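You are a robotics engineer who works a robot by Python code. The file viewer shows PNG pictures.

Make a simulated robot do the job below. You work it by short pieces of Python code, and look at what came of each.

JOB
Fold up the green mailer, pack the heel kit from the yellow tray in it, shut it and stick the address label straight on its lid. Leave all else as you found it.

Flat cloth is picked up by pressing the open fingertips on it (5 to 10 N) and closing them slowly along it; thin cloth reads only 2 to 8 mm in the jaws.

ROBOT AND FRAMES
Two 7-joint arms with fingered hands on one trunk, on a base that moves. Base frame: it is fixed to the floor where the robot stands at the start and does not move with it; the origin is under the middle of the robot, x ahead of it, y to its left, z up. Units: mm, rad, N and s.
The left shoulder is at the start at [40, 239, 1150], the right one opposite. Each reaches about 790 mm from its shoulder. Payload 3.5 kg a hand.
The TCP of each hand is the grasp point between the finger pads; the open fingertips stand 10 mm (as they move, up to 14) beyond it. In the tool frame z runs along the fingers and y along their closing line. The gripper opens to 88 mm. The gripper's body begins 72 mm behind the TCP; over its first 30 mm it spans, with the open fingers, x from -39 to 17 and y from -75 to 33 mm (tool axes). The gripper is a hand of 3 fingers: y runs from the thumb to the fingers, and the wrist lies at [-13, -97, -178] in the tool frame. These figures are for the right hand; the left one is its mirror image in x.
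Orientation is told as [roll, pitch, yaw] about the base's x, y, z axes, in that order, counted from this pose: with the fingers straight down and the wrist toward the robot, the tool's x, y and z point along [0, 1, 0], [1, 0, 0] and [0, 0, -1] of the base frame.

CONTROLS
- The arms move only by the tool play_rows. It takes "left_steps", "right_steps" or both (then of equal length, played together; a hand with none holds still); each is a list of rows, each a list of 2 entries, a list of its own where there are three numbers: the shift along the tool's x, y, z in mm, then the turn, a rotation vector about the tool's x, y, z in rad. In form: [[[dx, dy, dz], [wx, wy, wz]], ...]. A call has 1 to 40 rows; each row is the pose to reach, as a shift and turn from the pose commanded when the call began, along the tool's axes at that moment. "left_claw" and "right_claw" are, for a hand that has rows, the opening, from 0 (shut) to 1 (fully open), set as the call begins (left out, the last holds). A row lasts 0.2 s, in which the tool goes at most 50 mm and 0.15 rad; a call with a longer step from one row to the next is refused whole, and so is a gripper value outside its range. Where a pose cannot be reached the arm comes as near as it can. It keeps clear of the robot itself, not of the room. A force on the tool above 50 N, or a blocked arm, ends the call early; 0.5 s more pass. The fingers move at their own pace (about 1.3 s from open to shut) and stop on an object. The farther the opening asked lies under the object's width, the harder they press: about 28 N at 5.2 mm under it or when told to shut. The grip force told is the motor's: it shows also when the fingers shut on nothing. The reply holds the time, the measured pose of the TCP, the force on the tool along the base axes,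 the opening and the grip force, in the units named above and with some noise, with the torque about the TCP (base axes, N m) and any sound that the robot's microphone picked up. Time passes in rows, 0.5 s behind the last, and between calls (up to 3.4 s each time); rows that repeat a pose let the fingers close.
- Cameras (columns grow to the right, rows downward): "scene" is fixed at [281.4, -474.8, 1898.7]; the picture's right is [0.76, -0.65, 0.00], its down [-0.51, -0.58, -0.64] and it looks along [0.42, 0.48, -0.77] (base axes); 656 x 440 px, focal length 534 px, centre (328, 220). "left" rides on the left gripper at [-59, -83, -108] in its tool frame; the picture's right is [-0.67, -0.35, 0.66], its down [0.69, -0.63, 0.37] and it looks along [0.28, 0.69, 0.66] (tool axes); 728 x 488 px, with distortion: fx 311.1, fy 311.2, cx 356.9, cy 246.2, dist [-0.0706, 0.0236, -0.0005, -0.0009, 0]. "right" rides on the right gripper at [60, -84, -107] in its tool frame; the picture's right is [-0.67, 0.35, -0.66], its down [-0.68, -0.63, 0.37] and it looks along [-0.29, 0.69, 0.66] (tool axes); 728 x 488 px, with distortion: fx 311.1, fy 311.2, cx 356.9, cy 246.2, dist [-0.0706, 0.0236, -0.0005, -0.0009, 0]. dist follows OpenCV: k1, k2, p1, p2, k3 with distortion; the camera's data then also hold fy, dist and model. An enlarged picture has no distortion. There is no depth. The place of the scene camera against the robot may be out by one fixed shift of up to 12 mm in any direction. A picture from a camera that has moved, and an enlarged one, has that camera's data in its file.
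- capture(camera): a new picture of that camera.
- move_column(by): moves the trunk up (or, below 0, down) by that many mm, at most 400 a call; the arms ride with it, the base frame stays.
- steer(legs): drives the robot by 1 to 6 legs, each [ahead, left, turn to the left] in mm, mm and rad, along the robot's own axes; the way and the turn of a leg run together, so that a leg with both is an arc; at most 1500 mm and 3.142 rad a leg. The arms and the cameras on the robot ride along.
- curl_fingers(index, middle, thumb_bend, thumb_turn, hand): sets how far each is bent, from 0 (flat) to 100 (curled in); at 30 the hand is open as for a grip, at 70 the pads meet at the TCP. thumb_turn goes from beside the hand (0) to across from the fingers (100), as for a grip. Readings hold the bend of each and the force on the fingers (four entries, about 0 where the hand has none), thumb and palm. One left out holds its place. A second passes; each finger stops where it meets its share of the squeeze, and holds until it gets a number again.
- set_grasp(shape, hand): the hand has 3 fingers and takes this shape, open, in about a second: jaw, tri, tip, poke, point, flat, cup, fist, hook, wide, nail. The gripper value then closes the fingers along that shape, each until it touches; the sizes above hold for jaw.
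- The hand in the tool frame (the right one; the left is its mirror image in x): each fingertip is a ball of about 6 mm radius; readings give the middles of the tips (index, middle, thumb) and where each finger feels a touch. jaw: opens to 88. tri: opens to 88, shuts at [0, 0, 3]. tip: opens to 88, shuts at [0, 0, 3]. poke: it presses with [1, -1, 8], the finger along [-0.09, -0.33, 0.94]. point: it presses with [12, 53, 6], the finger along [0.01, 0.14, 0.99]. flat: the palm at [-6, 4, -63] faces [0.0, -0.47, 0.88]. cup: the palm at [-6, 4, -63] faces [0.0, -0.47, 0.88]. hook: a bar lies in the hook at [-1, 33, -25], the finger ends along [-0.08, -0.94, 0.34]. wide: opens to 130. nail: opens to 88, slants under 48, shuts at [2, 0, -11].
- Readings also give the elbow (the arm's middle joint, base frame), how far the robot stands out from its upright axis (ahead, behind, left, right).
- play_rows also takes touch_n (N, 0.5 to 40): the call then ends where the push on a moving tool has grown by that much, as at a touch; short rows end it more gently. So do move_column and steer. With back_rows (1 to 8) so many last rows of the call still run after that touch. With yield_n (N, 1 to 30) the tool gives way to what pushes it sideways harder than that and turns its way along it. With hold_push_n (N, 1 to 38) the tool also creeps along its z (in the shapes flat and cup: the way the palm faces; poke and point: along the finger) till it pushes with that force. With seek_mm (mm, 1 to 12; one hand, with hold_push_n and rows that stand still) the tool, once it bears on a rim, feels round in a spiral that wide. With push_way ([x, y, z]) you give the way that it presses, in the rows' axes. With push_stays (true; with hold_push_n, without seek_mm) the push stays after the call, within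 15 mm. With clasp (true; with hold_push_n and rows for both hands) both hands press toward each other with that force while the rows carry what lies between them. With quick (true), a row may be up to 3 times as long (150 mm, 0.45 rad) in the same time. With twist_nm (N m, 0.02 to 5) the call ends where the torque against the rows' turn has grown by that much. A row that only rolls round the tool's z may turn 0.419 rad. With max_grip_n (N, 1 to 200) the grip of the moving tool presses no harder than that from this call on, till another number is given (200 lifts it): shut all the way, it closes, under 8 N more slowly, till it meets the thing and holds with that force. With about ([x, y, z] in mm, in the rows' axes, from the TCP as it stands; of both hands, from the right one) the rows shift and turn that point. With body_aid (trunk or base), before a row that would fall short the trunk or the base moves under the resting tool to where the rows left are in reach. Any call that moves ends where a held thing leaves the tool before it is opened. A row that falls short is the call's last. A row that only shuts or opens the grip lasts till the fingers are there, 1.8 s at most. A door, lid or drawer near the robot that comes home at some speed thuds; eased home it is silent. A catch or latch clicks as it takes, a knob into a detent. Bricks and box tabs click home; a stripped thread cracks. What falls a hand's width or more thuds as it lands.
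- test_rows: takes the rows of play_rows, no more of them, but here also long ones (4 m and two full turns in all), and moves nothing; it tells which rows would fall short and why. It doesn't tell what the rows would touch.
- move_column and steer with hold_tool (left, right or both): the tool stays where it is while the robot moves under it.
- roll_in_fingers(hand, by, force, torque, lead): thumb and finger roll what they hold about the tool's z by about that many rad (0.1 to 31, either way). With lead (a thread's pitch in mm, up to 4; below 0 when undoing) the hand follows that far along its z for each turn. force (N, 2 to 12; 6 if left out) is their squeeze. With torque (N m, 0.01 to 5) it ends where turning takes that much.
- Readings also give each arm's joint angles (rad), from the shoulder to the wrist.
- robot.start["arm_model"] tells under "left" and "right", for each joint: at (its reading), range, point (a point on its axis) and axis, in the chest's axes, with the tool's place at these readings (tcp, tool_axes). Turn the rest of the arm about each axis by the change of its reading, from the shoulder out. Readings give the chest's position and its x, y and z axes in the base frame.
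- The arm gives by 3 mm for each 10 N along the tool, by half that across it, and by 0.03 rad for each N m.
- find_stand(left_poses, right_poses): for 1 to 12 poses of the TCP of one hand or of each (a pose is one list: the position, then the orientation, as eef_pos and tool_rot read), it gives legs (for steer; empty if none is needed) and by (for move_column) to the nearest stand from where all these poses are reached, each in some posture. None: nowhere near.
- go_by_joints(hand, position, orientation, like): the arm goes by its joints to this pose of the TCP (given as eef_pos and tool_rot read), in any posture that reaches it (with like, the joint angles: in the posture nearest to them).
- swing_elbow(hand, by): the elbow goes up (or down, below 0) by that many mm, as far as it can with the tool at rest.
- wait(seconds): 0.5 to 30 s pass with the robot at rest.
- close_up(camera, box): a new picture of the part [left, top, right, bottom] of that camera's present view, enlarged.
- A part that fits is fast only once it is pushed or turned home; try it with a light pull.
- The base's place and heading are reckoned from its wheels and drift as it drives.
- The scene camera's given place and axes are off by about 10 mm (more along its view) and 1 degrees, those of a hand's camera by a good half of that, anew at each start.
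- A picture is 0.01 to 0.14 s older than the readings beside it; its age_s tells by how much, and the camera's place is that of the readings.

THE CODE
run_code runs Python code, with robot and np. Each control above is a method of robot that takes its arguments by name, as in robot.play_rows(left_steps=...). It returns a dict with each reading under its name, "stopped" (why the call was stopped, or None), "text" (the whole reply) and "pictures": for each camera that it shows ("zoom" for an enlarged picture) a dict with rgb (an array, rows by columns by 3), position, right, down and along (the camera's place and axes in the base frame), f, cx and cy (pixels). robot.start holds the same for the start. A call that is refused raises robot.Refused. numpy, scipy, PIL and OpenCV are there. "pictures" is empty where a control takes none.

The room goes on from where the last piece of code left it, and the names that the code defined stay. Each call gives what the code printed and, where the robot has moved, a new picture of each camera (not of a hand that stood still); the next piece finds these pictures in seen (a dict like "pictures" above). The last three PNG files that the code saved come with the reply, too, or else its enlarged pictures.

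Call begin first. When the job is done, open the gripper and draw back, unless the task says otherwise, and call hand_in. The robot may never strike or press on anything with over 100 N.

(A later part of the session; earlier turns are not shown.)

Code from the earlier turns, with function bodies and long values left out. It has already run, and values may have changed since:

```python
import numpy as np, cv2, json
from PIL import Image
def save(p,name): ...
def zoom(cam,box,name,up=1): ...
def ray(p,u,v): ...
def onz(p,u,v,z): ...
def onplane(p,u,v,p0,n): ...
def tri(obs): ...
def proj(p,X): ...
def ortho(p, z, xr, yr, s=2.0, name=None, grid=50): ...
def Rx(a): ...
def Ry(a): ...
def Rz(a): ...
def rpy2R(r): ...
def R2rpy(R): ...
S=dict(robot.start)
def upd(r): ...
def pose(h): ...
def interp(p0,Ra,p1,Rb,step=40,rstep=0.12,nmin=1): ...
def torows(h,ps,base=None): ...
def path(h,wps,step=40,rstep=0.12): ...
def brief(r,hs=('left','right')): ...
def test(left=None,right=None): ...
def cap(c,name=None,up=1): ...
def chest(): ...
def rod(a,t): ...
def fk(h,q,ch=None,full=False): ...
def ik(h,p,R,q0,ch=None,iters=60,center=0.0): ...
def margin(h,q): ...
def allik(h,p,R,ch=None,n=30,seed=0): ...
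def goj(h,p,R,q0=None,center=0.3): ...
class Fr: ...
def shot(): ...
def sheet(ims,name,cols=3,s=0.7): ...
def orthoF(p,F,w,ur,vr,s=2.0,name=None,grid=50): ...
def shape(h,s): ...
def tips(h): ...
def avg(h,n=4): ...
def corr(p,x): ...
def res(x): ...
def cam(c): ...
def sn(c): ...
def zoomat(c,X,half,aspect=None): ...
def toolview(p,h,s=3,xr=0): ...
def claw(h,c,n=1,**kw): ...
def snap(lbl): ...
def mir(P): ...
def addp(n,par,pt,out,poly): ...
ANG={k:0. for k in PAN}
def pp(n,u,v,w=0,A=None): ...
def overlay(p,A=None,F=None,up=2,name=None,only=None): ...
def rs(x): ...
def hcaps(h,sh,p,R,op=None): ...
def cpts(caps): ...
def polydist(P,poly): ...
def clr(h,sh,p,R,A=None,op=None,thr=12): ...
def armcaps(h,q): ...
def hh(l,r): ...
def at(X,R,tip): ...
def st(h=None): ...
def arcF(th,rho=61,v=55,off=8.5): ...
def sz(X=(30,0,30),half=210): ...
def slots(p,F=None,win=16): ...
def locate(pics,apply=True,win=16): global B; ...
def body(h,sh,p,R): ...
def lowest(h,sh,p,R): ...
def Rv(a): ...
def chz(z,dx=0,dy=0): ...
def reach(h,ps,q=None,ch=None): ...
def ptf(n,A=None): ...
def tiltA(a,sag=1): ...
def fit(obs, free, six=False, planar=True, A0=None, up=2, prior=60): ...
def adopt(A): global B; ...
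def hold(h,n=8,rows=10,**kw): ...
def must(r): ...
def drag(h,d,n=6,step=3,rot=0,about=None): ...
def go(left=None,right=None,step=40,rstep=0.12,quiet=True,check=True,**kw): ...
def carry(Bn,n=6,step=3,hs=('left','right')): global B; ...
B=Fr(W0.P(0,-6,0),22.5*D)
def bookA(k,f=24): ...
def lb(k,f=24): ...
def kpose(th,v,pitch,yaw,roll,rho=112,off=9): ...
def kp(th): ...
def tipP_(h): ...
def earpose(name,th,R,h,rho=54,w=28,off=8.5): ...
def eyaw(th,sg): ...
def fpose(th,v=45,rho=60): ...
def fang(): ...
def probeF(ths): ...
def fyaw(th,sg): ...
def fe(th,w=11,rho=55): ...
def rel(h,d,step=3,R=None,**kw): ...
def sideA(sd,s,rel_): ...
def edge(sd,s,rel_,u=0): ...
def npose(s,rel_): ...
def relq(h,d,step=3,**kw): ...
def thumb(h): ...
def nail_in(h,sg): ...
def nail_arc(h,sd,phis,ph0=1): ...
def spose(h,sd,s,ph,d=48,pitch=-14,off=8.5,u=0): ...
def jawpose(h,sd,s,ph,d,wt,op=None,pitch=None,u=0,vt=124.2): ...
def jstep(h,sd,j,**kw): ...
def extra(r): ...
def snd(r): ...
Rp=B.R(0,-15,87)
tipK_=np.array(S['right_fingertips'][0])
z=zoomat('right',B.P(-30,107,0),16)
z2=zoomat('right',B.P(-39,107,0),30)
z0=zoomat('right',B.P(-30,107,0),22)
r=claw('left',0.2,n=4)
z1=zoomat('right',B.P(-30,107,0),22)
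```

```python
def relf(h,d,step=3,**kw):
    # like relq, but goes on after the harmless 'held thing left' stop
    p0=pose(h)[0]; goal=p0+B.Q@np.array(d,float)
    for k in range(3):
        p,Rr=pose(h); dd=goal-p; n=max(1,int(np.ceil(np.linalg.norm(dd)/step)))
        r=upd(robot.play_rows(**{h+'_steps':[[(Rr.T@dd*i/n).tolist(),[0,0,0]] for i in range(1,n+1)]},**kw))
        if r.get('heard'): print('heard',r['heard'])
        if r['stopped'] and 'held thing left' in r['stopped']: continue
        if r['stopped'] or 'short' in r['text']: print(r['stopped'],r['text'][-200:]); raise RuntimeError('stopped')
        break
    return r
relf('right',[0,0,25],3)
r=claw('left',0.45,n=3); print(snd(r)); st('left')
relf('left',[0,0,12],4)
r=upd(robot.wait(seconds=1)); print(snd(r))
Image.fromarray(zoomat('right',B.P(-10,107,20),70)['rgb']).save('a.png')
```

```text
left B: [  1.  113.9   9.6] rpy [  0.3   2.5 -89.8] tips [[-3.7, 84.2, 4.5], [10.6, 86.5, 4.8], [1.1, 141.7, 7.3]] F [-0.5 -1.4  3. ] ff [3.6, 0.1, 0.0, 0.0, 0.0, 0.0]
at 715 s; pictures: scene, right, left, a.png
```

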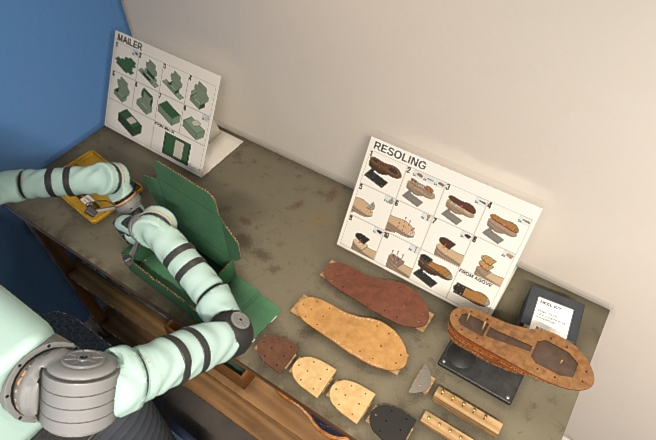

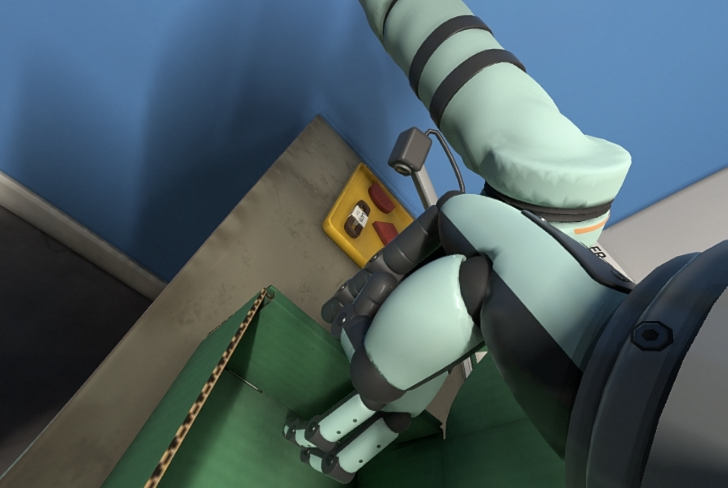

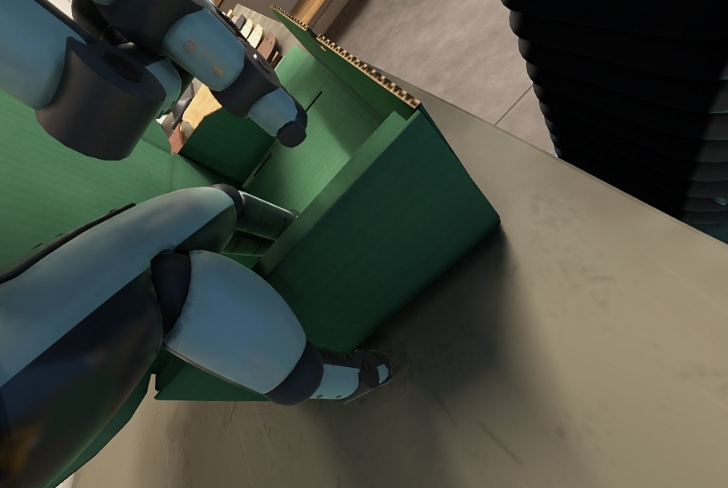

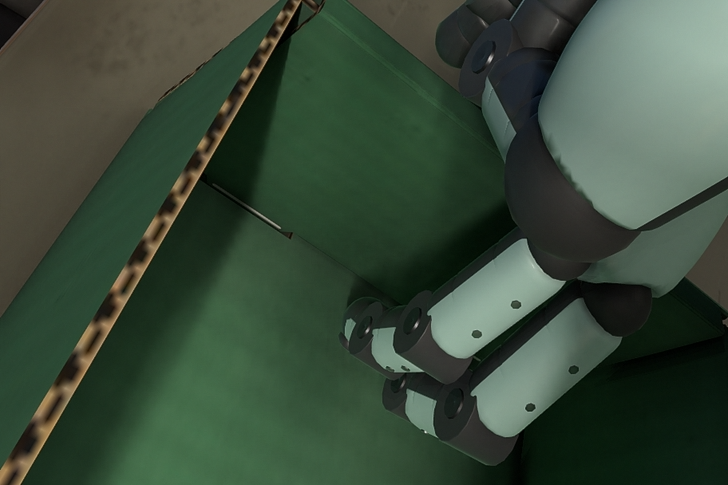

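```python
go(right=[(at((-40,40,125),Rp,tipK_),Rp),(at((-20,-40,125),Rp,tipK_),Rp)],step=25)
relf('left',[10,-2,10],4)
r=claw('left',0,n=8,max_grip_n=10); print(snd(r)); st('left')
relf('left',[0,60,1],6); st('left')
r=claw('left',0.45,n=4); print(snd(r))
B=Fr(B.P(0,58,0),B.yaw)
overlay(cam('right'),name='a.png'); overlay(sz(),name='b.png'); overlay(cam('left'),name='c.png')
```

```text
left B: [ 11.5 111.3  31.4] rpy [  0.2   2.6 -89.9] tips [[7.9, 103.5, 27.8], [21.4, 103.1, 27.6], [11.5, 120.6, 29.9]] F [-0.2  0.1  0.5] ff [5.1, 3.4, 0.1, 0.0, 8.6, 0.1]
left B: [  9.6 171.9  30.9] rpy [  0.2   2.6 -89.9] tips [[5.9, 164.1, 27.3], [19.4, 163.7, 27.1], [9.6, 181.2, 29.4]] F [0.7 0.3 0.1] ff [5.4, 3.4, 0.0, 0.0, 8.6, 0.0]
at 726 s; pictures: scene, right, left, a.png, b.png, c.png
```

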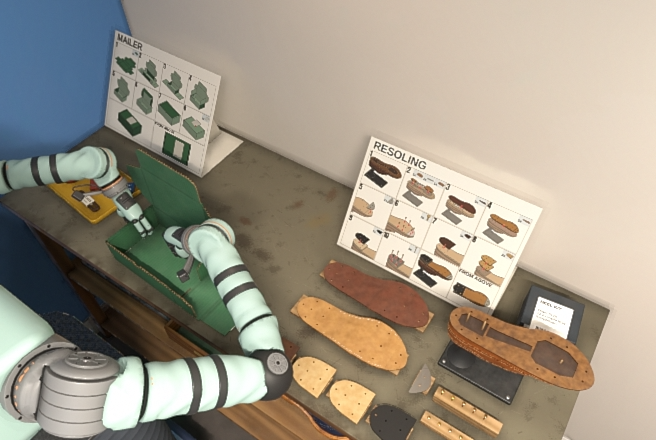

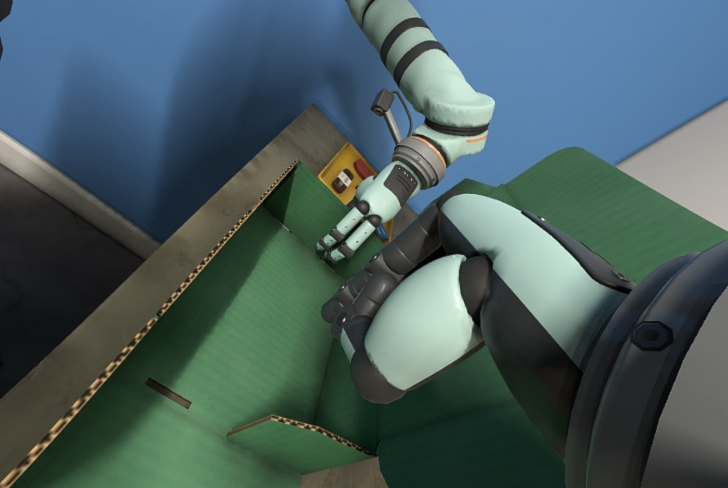

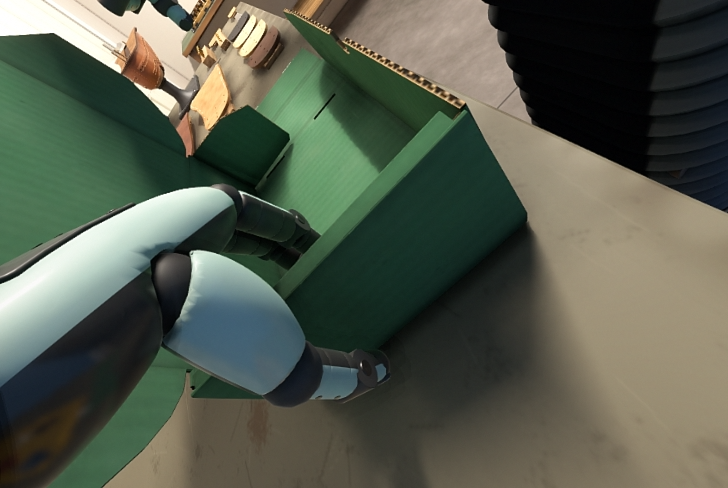

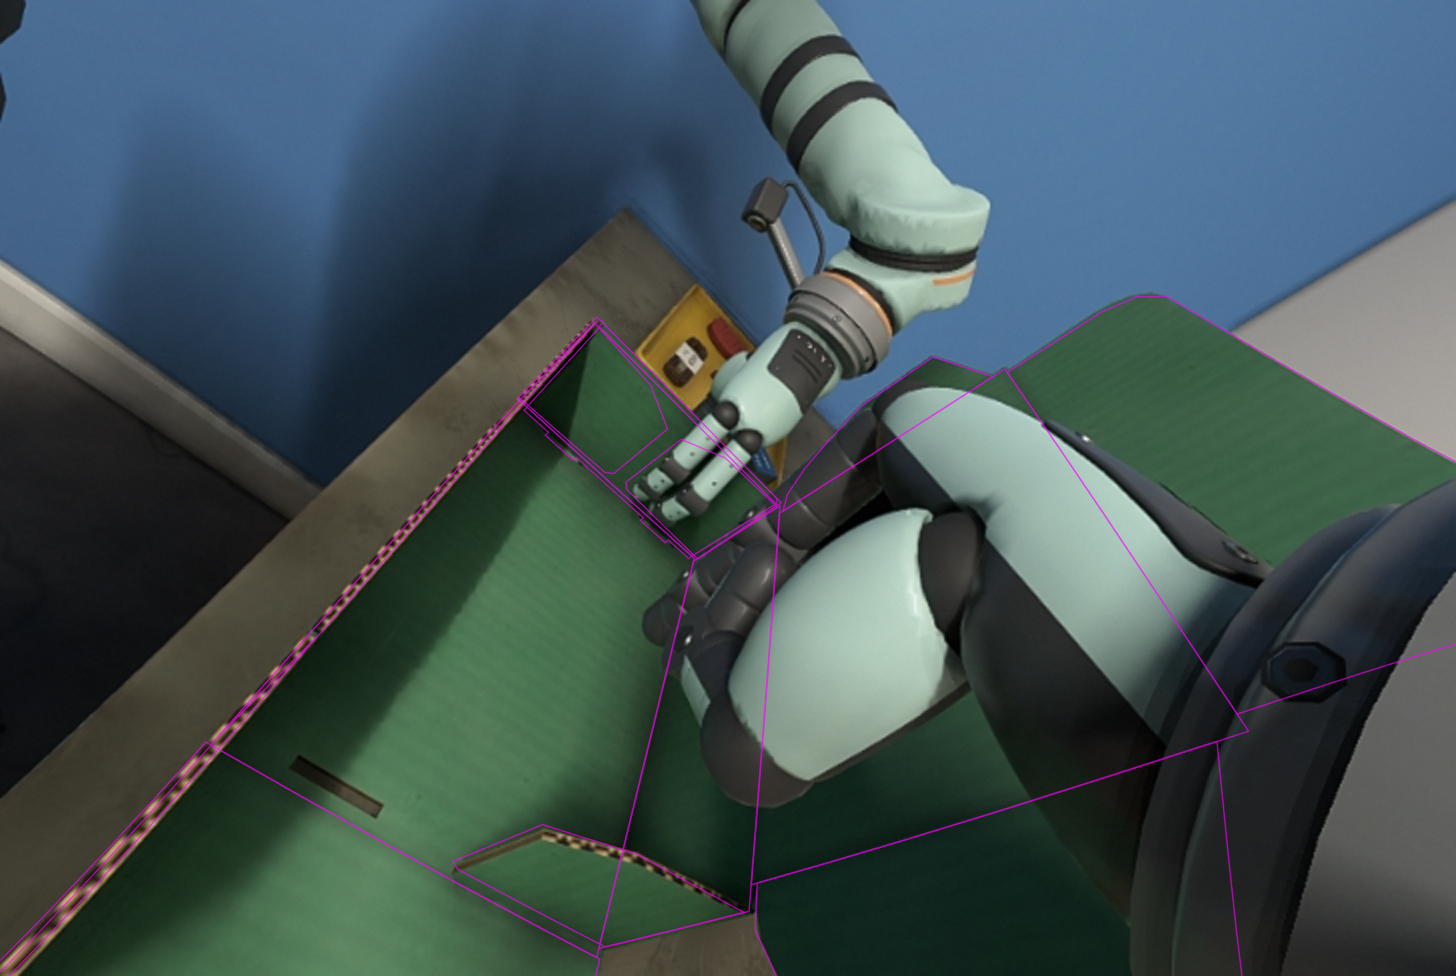

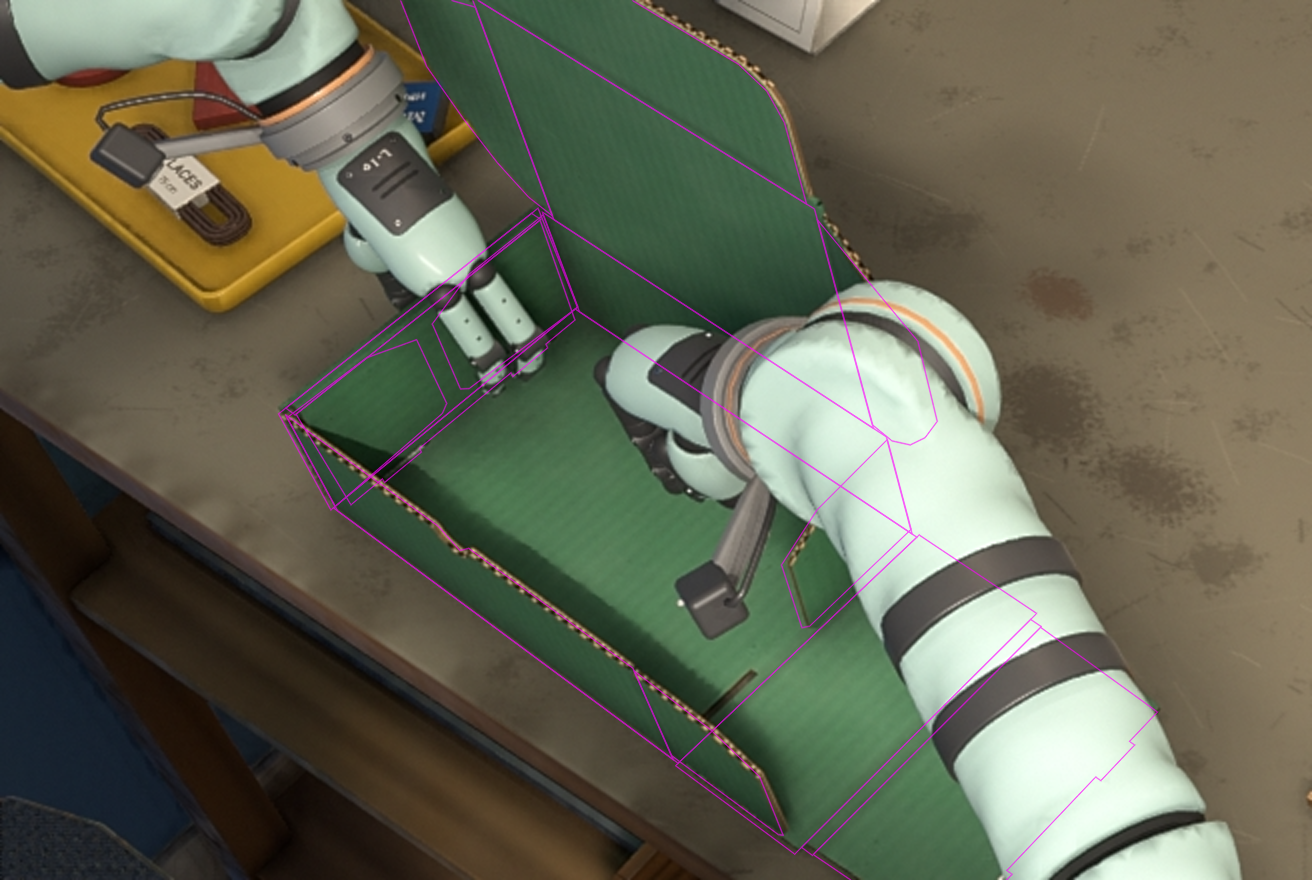

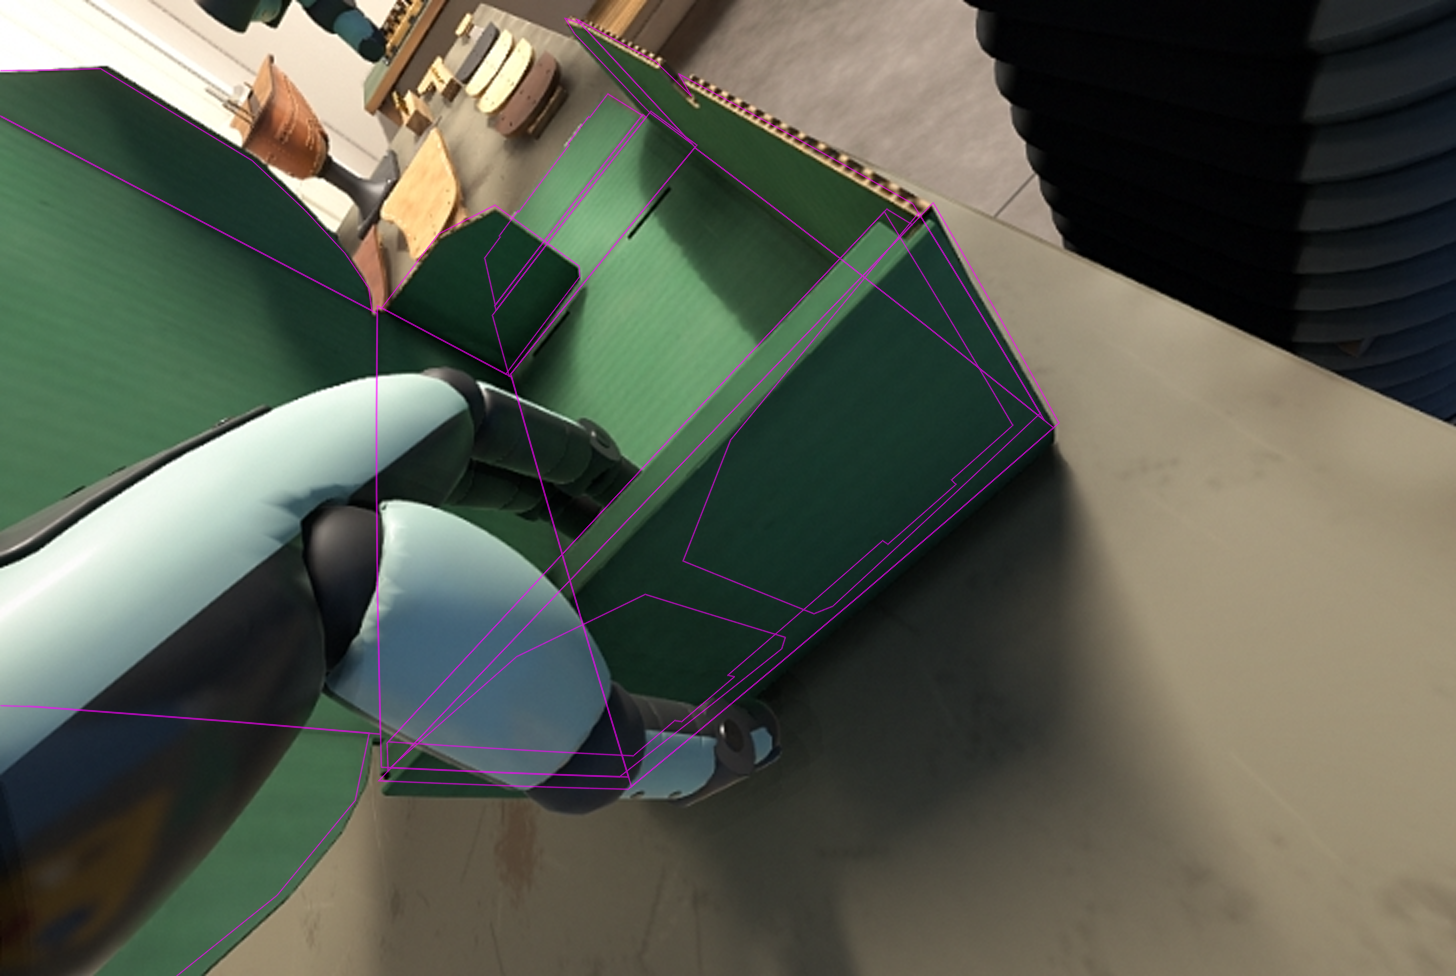

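```python
LH=Rv(7)@B.R(0,-2,-87)
for v in (30,38,45):
    p=B.P(8,v,8); q,ep,er=ik('left',p,LH,np.array(S['left_joint angles']))
    print(v,clr('left','jaw',p,LH,op=0.55),round(ep,1),q.round(2))
def feR(th,w=11,rho=55): return earpose('eFR',th,fyaw(th,-1),'right',rho=rho,w=w)
q=np.array(S['right_joint angles']); Lc=hcaps('left','jaw',B.P(8,38,8),LH,op=0.55)
for th in (-12,10,40,70,100,130):
    p,R=feR(th); q,ep,er=ik('right',p,R,q)
    print(th,B.inv(p),clr('right','point',p,R,A={**ANG,'eFR':max(th,0)},thr=8),body('right','point',p,R),hh(Lc,hcaps('right','point',p,R)),round(ep,1),q.round(2))
print(S['stands out'])
```

```text
30 {'base': ('t2', -1.1)} 0.0 [ 0.7  0.8 -0.8  1.8  1.7 -1.2 -0.5]
38 {'base': ('t2', -1.1)} 0.0 [ 0.7  0.9 -0.8  1.8  1.7 -1.2 -0.5]
45 {'base': ('t2', -1.1)} 0.0 [ 0.7  0.9 -0.8  1.8  1.8 -1.2 -0.6]
-12 [-103.8 -218.7   10. ] {} ('cam', 74) ('i0', 'i1', 179.5) 0.0 [ 0.5  1.  -0.9  2.3  1.2 -1.1  0.3]
10 [ -81.9 -222.5   10. ] {'eFR': ('i0', -2.0), 'SR': ('i2', 5.0)} ('cam', 97) ('i0', 'i1', 173.6) 0.0 [ 0.6  1.1 -0.9  2.2  1.3 -1.   0.2]
40 [ -51.4 -214.9   10. ] {'eFR': ('i1', -1.5), 'SR': ('i2', 5.0)} ('cam', 127) ('i0', 'i1', 156.9) 0.0 [ 0.7  1.  -0.9  2.1  1.4 -1.   0.1]
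70 [ -28.6 -194.3   10. ] {'eFR': ('i1', -1.1), 'SR': ('i2', 5.0)} ('cam', 148) ('i0', 'i1', 132.3) 0.0 [ 0.8  0.9 -0.9  2.   1.5 -1.1  0. ]
100 [ -18.8 -166.4   10. ] {'base': ('i2', 5.0), 'eFR': ('i1', -0.6), 'SR': ('i2', 5.7)} ('cam', 157) ('i0', 'i1', 103.8) 0.0 [ 0.8  0.8 -1.   1.9  1.5 -1.1  0. ]
130 [ -24.  -138.7   10. ] {'base': ('i2', 5.0), 'eFR': ('i1', -0.2), 'eKR': ('m0', 7.6)} ('cam', 154) ('i0', 'i1', 78.8) 0.0 [ 0.9  0.8 -1.   1.9  1.5 -1.1  0. ]
[528.0, 258.0, 533.0, 461.0]
at 726 s; pictures: none, as the robot has not moved
```

```python
# right first, out over the right flap
p,R=feR(-12)
go(right=[(B.P(-40,-170,140),Rp),(p+[0,0,110],R)],step=30)
shape('right','point')
relf('left',[0,0,70],12)
claw('left',0.55,max_grip_n=28)
go(left=[(B.P(8,38,100),LH),(B.P(8,38,18),LH)],step=20)
hold('left',16,rows=10)
st()
overlay(cam('right'),name='a.png'); overlay(cam('left'),name='b.png')
```

```text
right point [[11.0, 54.3, -1.2], [-8.0, -5.7, -42.8], [14.7, 37.9, -19.9]] [27.0, 96.0, 77.0, 62.0]
left B: [ 8.  37.7  9.1] rpy [  7.3  -1.5 -86.9] tips [[4.9, 7.5, 6.6], [20.0, 8.1, 8.8], [6.8, 68.0, 4.9]] F [-0.1  0.4 15.5] ff [0.1, 0.0, 0.1, 0.0, 16.0, 0.0]
left B: [ 8.  37.7  9.1] rpy [  7.3  -1.5 -86.9] tips [[4.9, 7.5, 6.6], [20.0, 8.1, 8.8], [6.8, 68.0, 4.9]] F [-0.1  0.4 15.5] ff [0.1, 0.0, 0.1, 0.0, 16.0, 0.0]
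right B: [-102.7 -222.2  121.1] rpy [-0.5 -0.2 68.2] tips [[-93.2, -169.0, 121.5], [-98.4, -231.3, 168.6], [-107.1, -192.6, 143.2]] F [ 0.2 -1.2 -1. ] ff [0.0, 0.0, 0.1, 0.0, 0.0, 0.1]
at 737 s; pictures: scene, right, left, a.png, b.png
```

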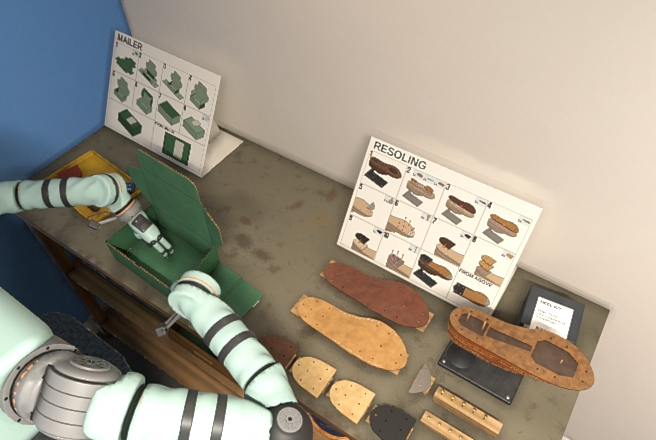

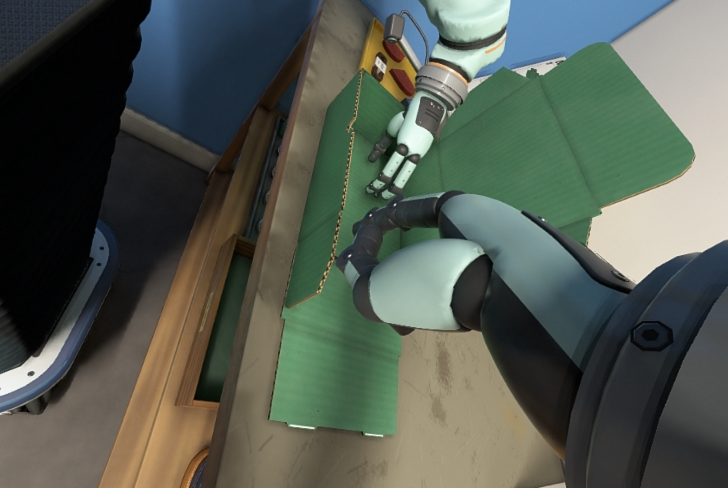

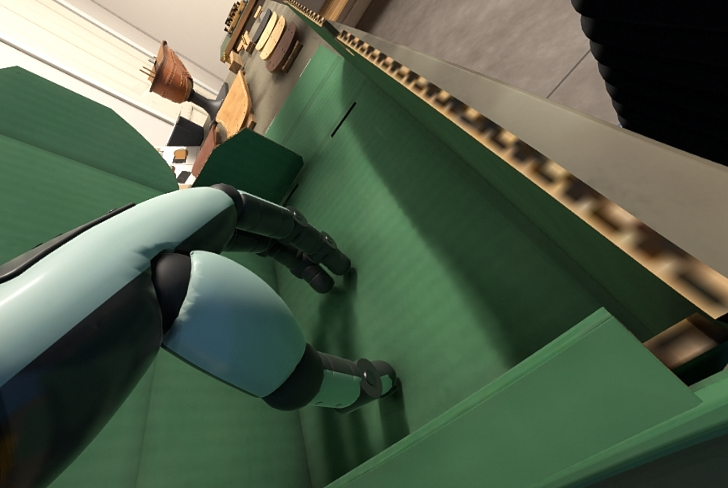

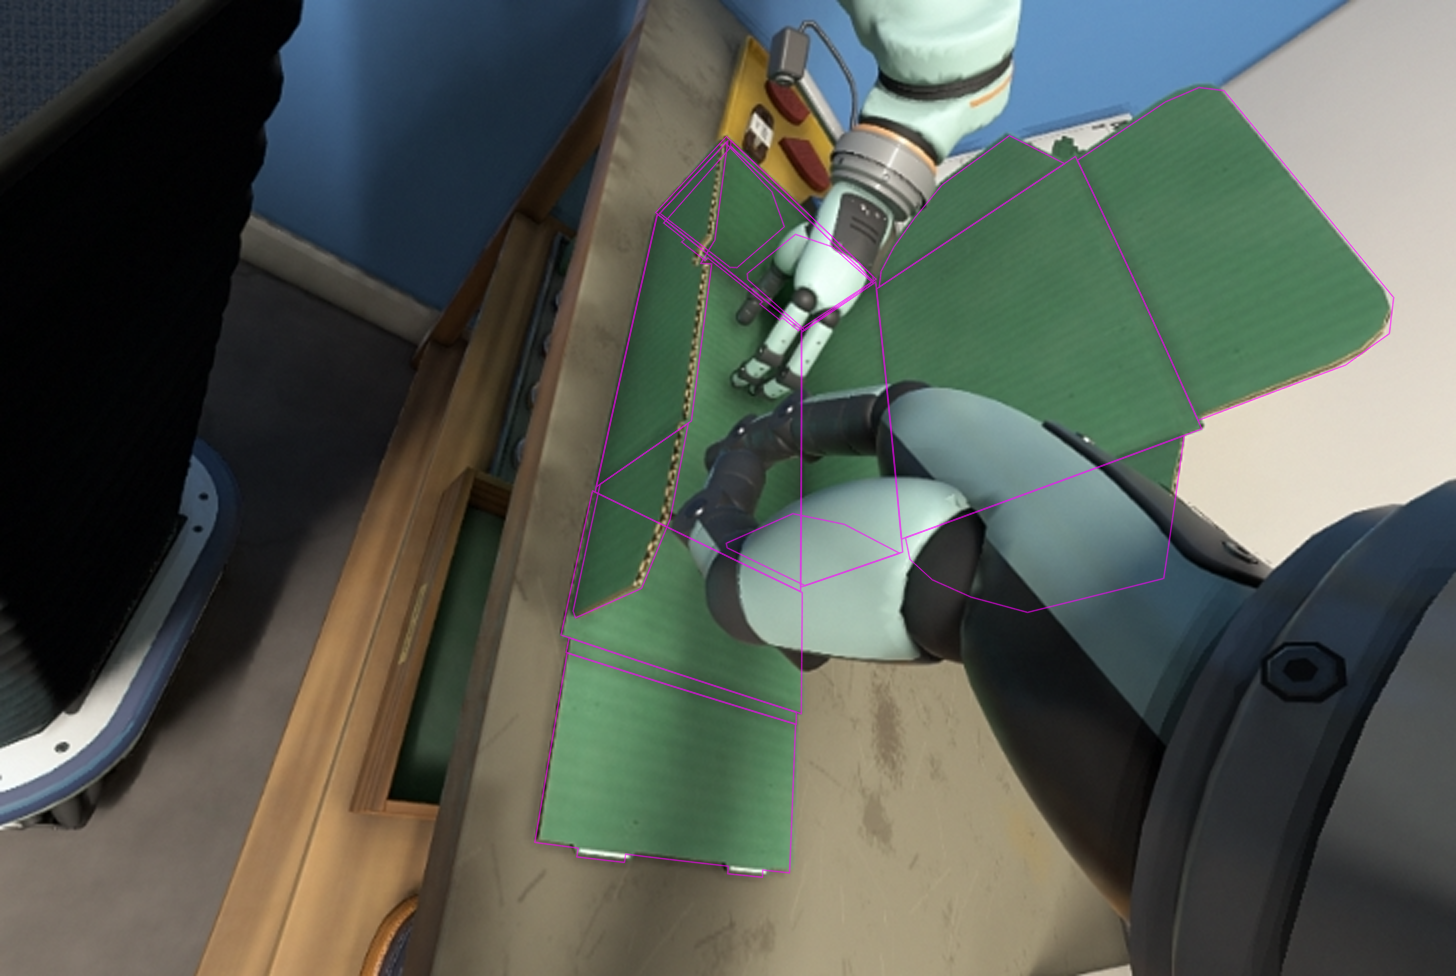

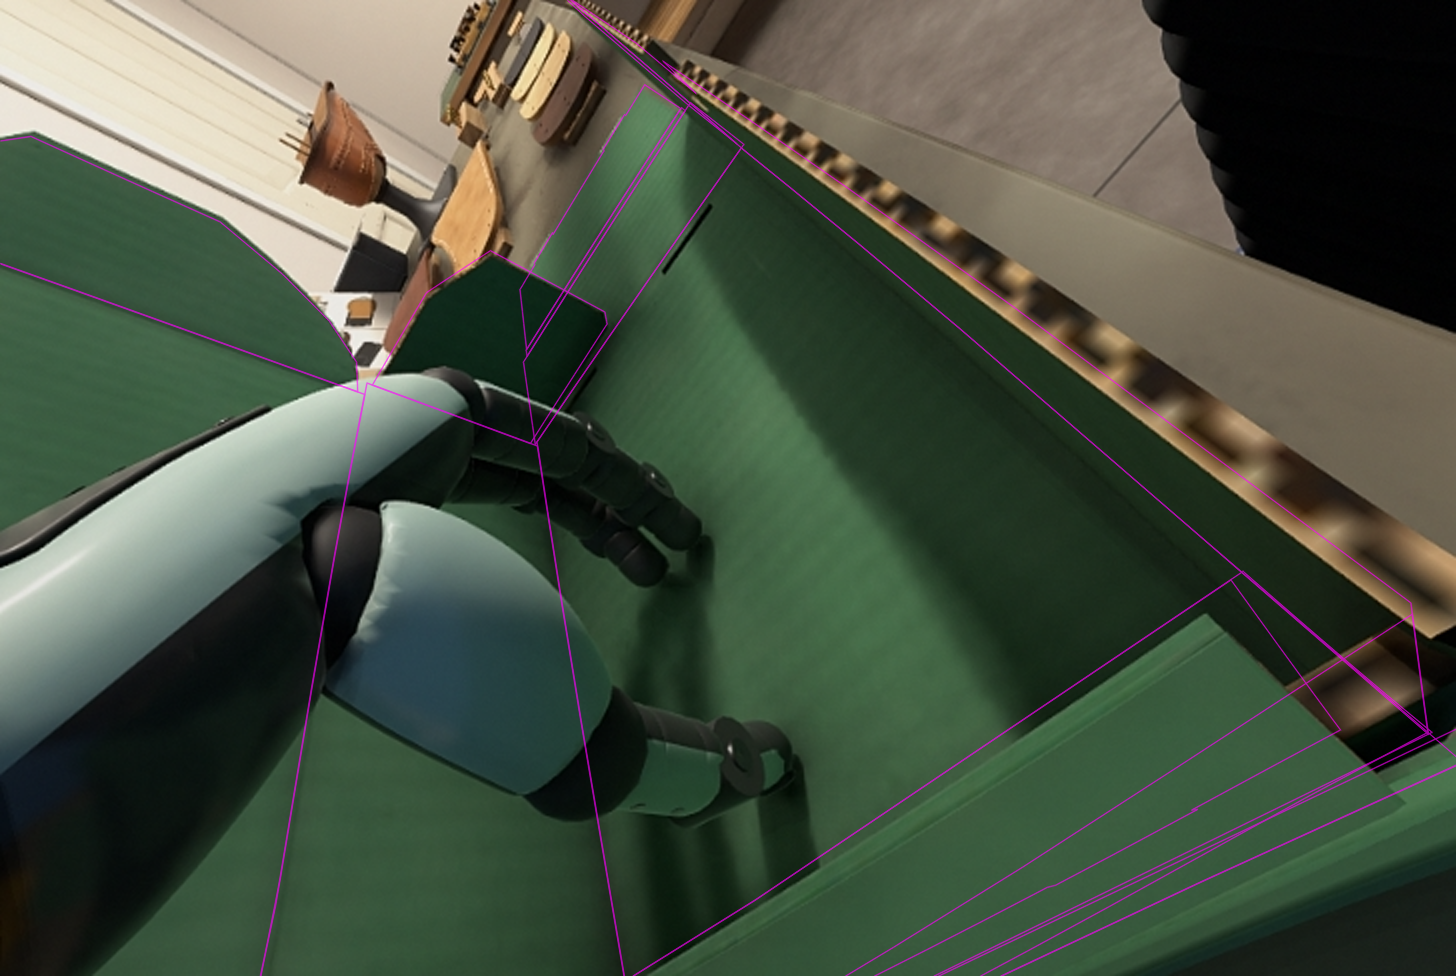

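```python
relf('left',[0,0,10],4)
LH=Rv(7)@B.R(0,1.5,-87)
go(left=[(B.P(8,38,15),LH)],step=10)
hold('left',17,rows=10)
p,R=feR(-12)
go(right=[(p+[0,0,25],R)],step=25); go(right=[(p,R)],step=6,touch_n=4); st('right')
for th in (5,25,45,65,85):
    go(right=[feR(th)],step=5,touch_n=6); print(th,np.array(S['right_force'])@B.Q,S['right_finger forces'],B.inv(tips('right')[0]))
ANG['eFR']=85
overlay(cam('right'),name='a.png'); overlay(cam('left'),name='b.png')
```

```text
left B: [ 8.7 38.   9.5] rpy [  6.8  -0.1 -87. ] tips [[6.2, 8.5, 6.3], [20.6, 8.4, 8.3], [7.5, 68.9, 6.3]] F [ 0.4  3.8 16.9] ff [16.6, 0.1, 0.0, 0.0, 0.0, 0.1]
right B: [-104.2 -218.6    9.9] rpy [ 0.  -0.3 67.9] tips [[-94.4, -165.5, 10.5], [-99.5, -228.0, 57.4], [-108.2, -189.2, 32.1]] F [-0.4  0.8  0.1] ff [0.0, 0.1, 0.0, 0.0, 0.0, 0.1]
5 [0.2 0.4 0.8] [0.3, 0.0, 0.1, 0.1, 0.0, 0.0] [ -77.3 -170.4    9.7]
25 [-1.1  0.8 -0.2] [1.0, 0.1, 0.0, 0.1, 0.0, 0.0] [ -61.8 -168.5   12.4]
45 [-1.7 -1.   0.3] [0.9, 0.0, 0.0, 0.1, 0.1, 0.1] [ -42.2 -155.9    8.9]
65 [-0.2 -0.9  0.6] [1.0, 0.1, 0.0, 0.0, 0.0, 0.1] [ -27.7 -144.5    9.8]
85 [ 0.1 -1.7  0.3] [0.9, 0.1, 0.0, 0.1, 0.0, 0.0] [ -21.2 -126.4   10.3]
at 751 s; pictures: scene, right, a.png, b.png
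```

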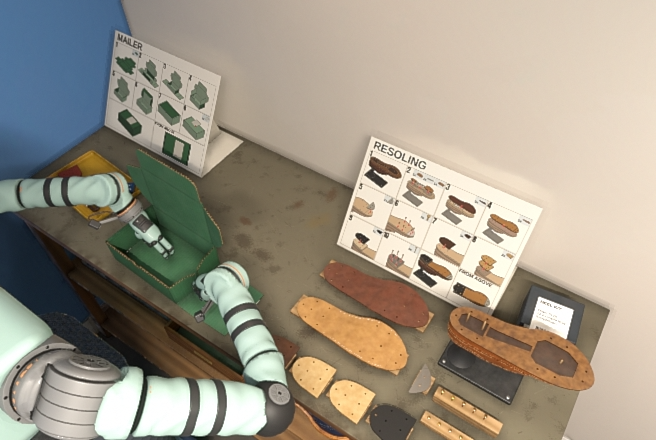

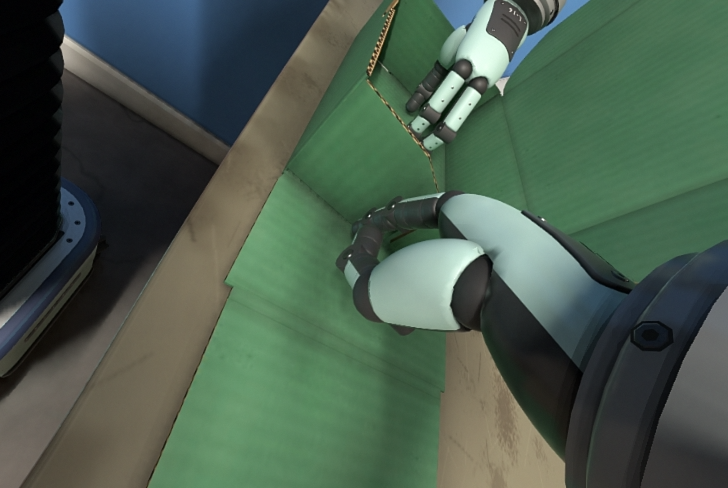

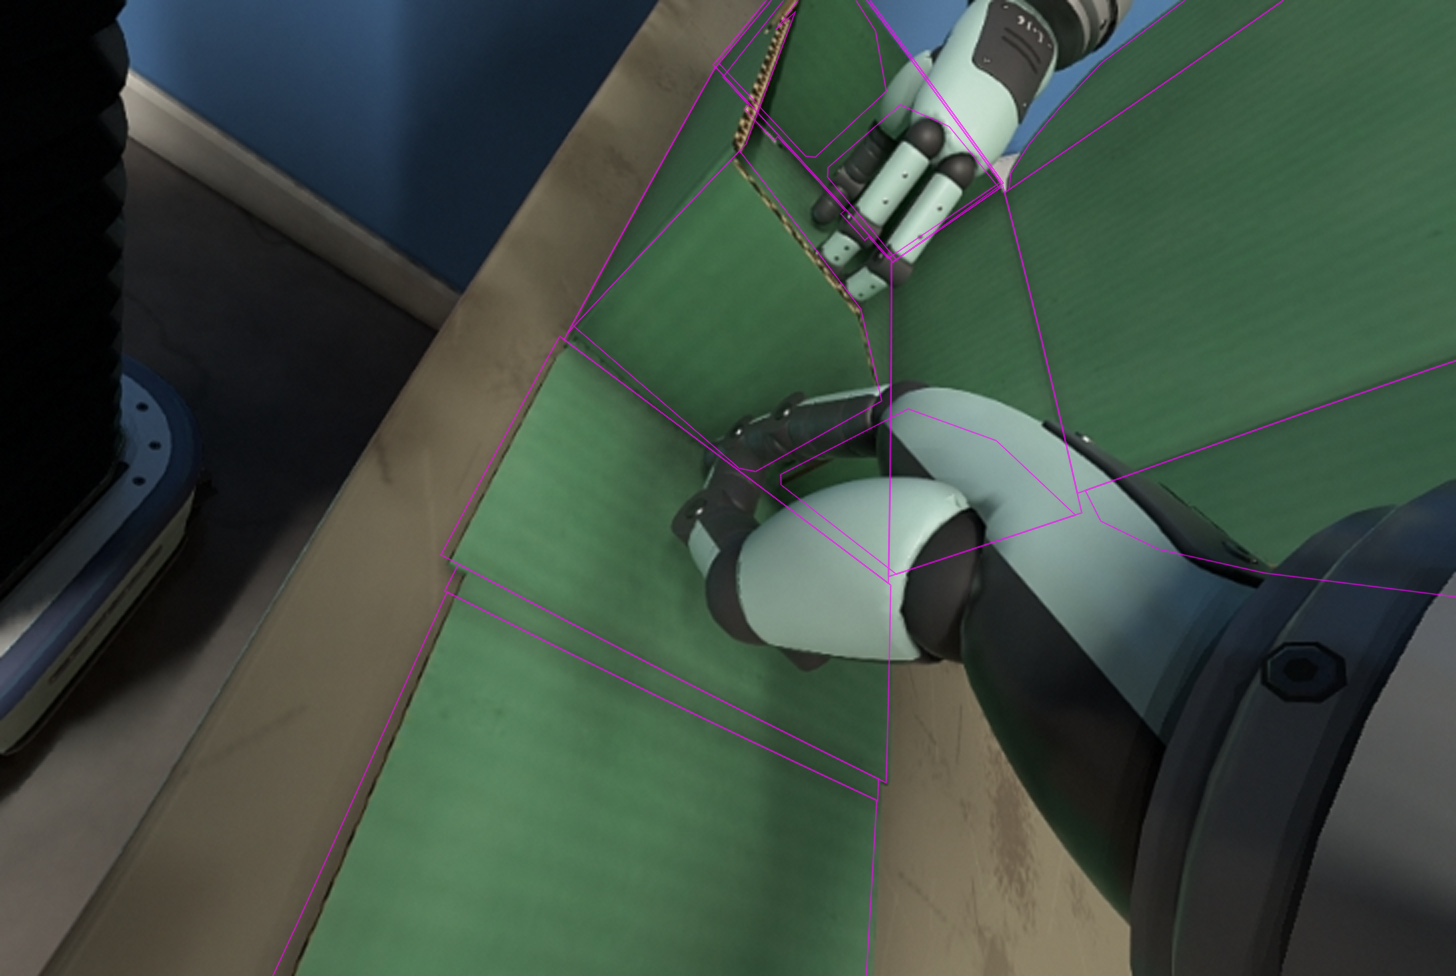

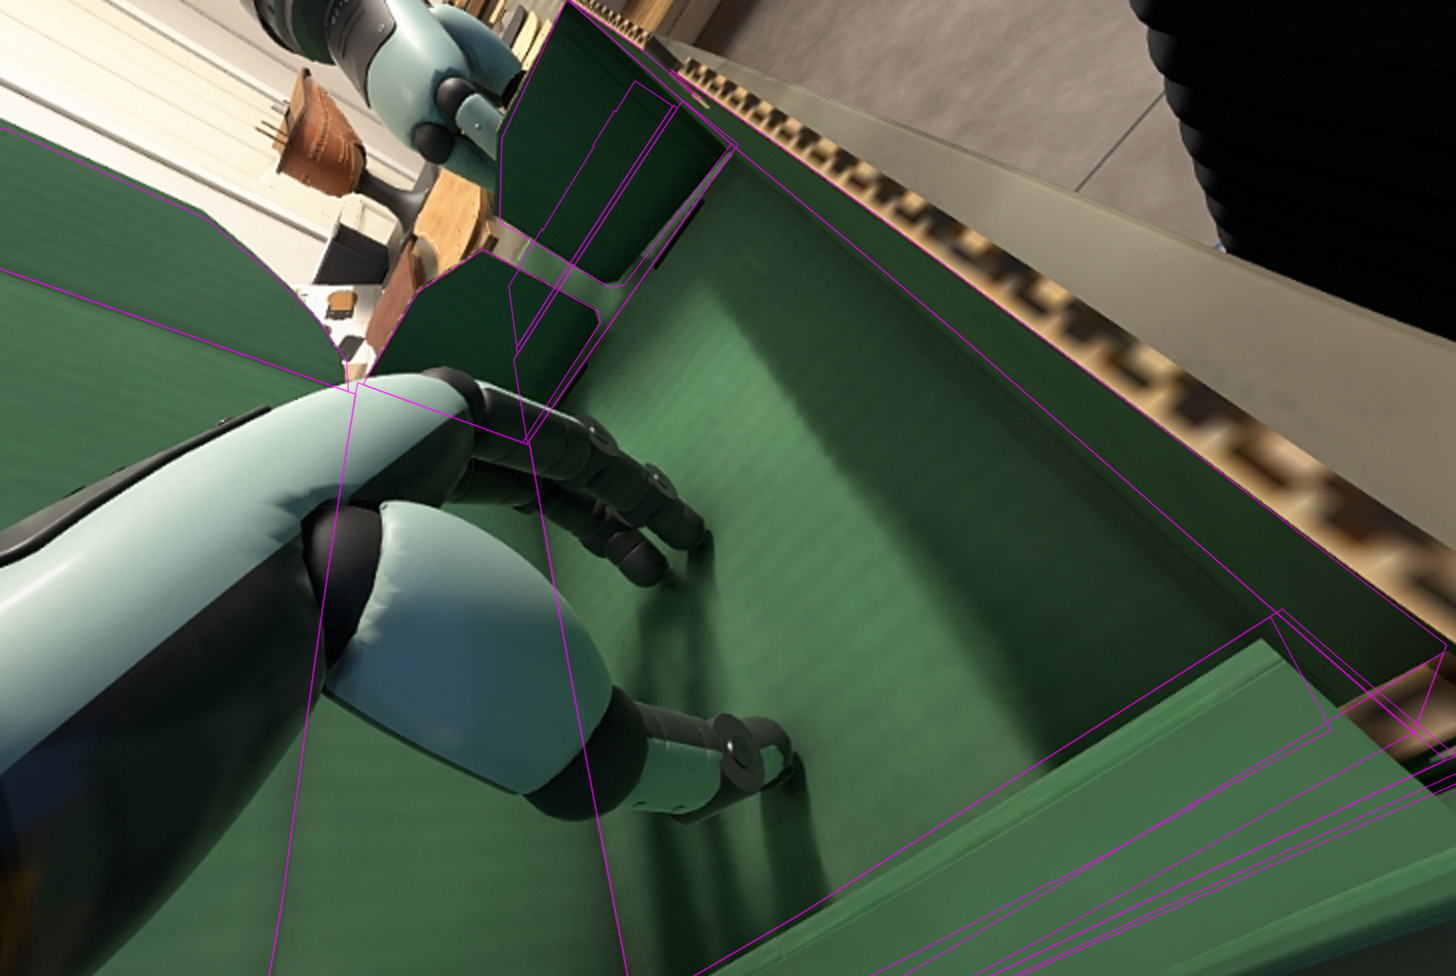

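```python
for th,w,rho in ((100,11,55),(112,12,54),(121,13,53),(130,14,52)):
    go(right=[feR(th,w,rho)],step=5,touch_n=6); print(th,np.array(S['right_force'])@B.Q,S['right_finger forces'],B.inv(tips('right')[0]))
upd(robot.wait(seconds=1.5))
go(right=[feR(115,13,53),feR(95,13,54),feR(70,14,55)],step=6)
ANG['eFR']=89
st()
overlay(cam('left'),name='b.png');overlay(cam('right'),name='a.png')
```

```text
100 [ 0.6 -0.8  0.2] [0.6, 0.0, 0.0, 0.0, 0.0, 0.0] [ -21.9 -112.1    9.9]
112 [ 0.  -1.1  0.3] [0.8, 0.0, 0.1, 0.0, 0.1, 0.0] [ -18.6 -102.3   10.4]
121 [ 1.4 -0.6  0.1] [0.7, 0.0, 0.0, 0.0, 0.1, 0.1] [-25.2 -93.9  11.9]
130 [-0.2 -1.7 -0.7] [1.2, 0.1, 0.0, 0.0, 0.0, 0.0] [-30.5 -87.   13. ]
left B: [ 7.3 38.4 10.1] rpy [  6.7  -0.1 -87.1] tips [[4.5, 8.6, 6.7], [19.1, 8.7, 9.0], [6.2, 69.0, 6.8]] F [ 1.4  3.4 17. ] ff [18.0, 0.0, 0.0, 0.0, 0.0, 0.0]
right B: [ -28.4 -194.5   12.4] rpy [-0.3  0.  75.1] tips [[-25.2, -141.8, 12.3], [-22.8, -202.9, 59.9], [-36.2, -165.6, 34.4]] F [-0.5 -0.1 -0.1] ff [0.0, 0.0, 0.0, 0.0, 0.0, 0.1]
at 760 s; pictures: scene, right, b.png, a.png
```

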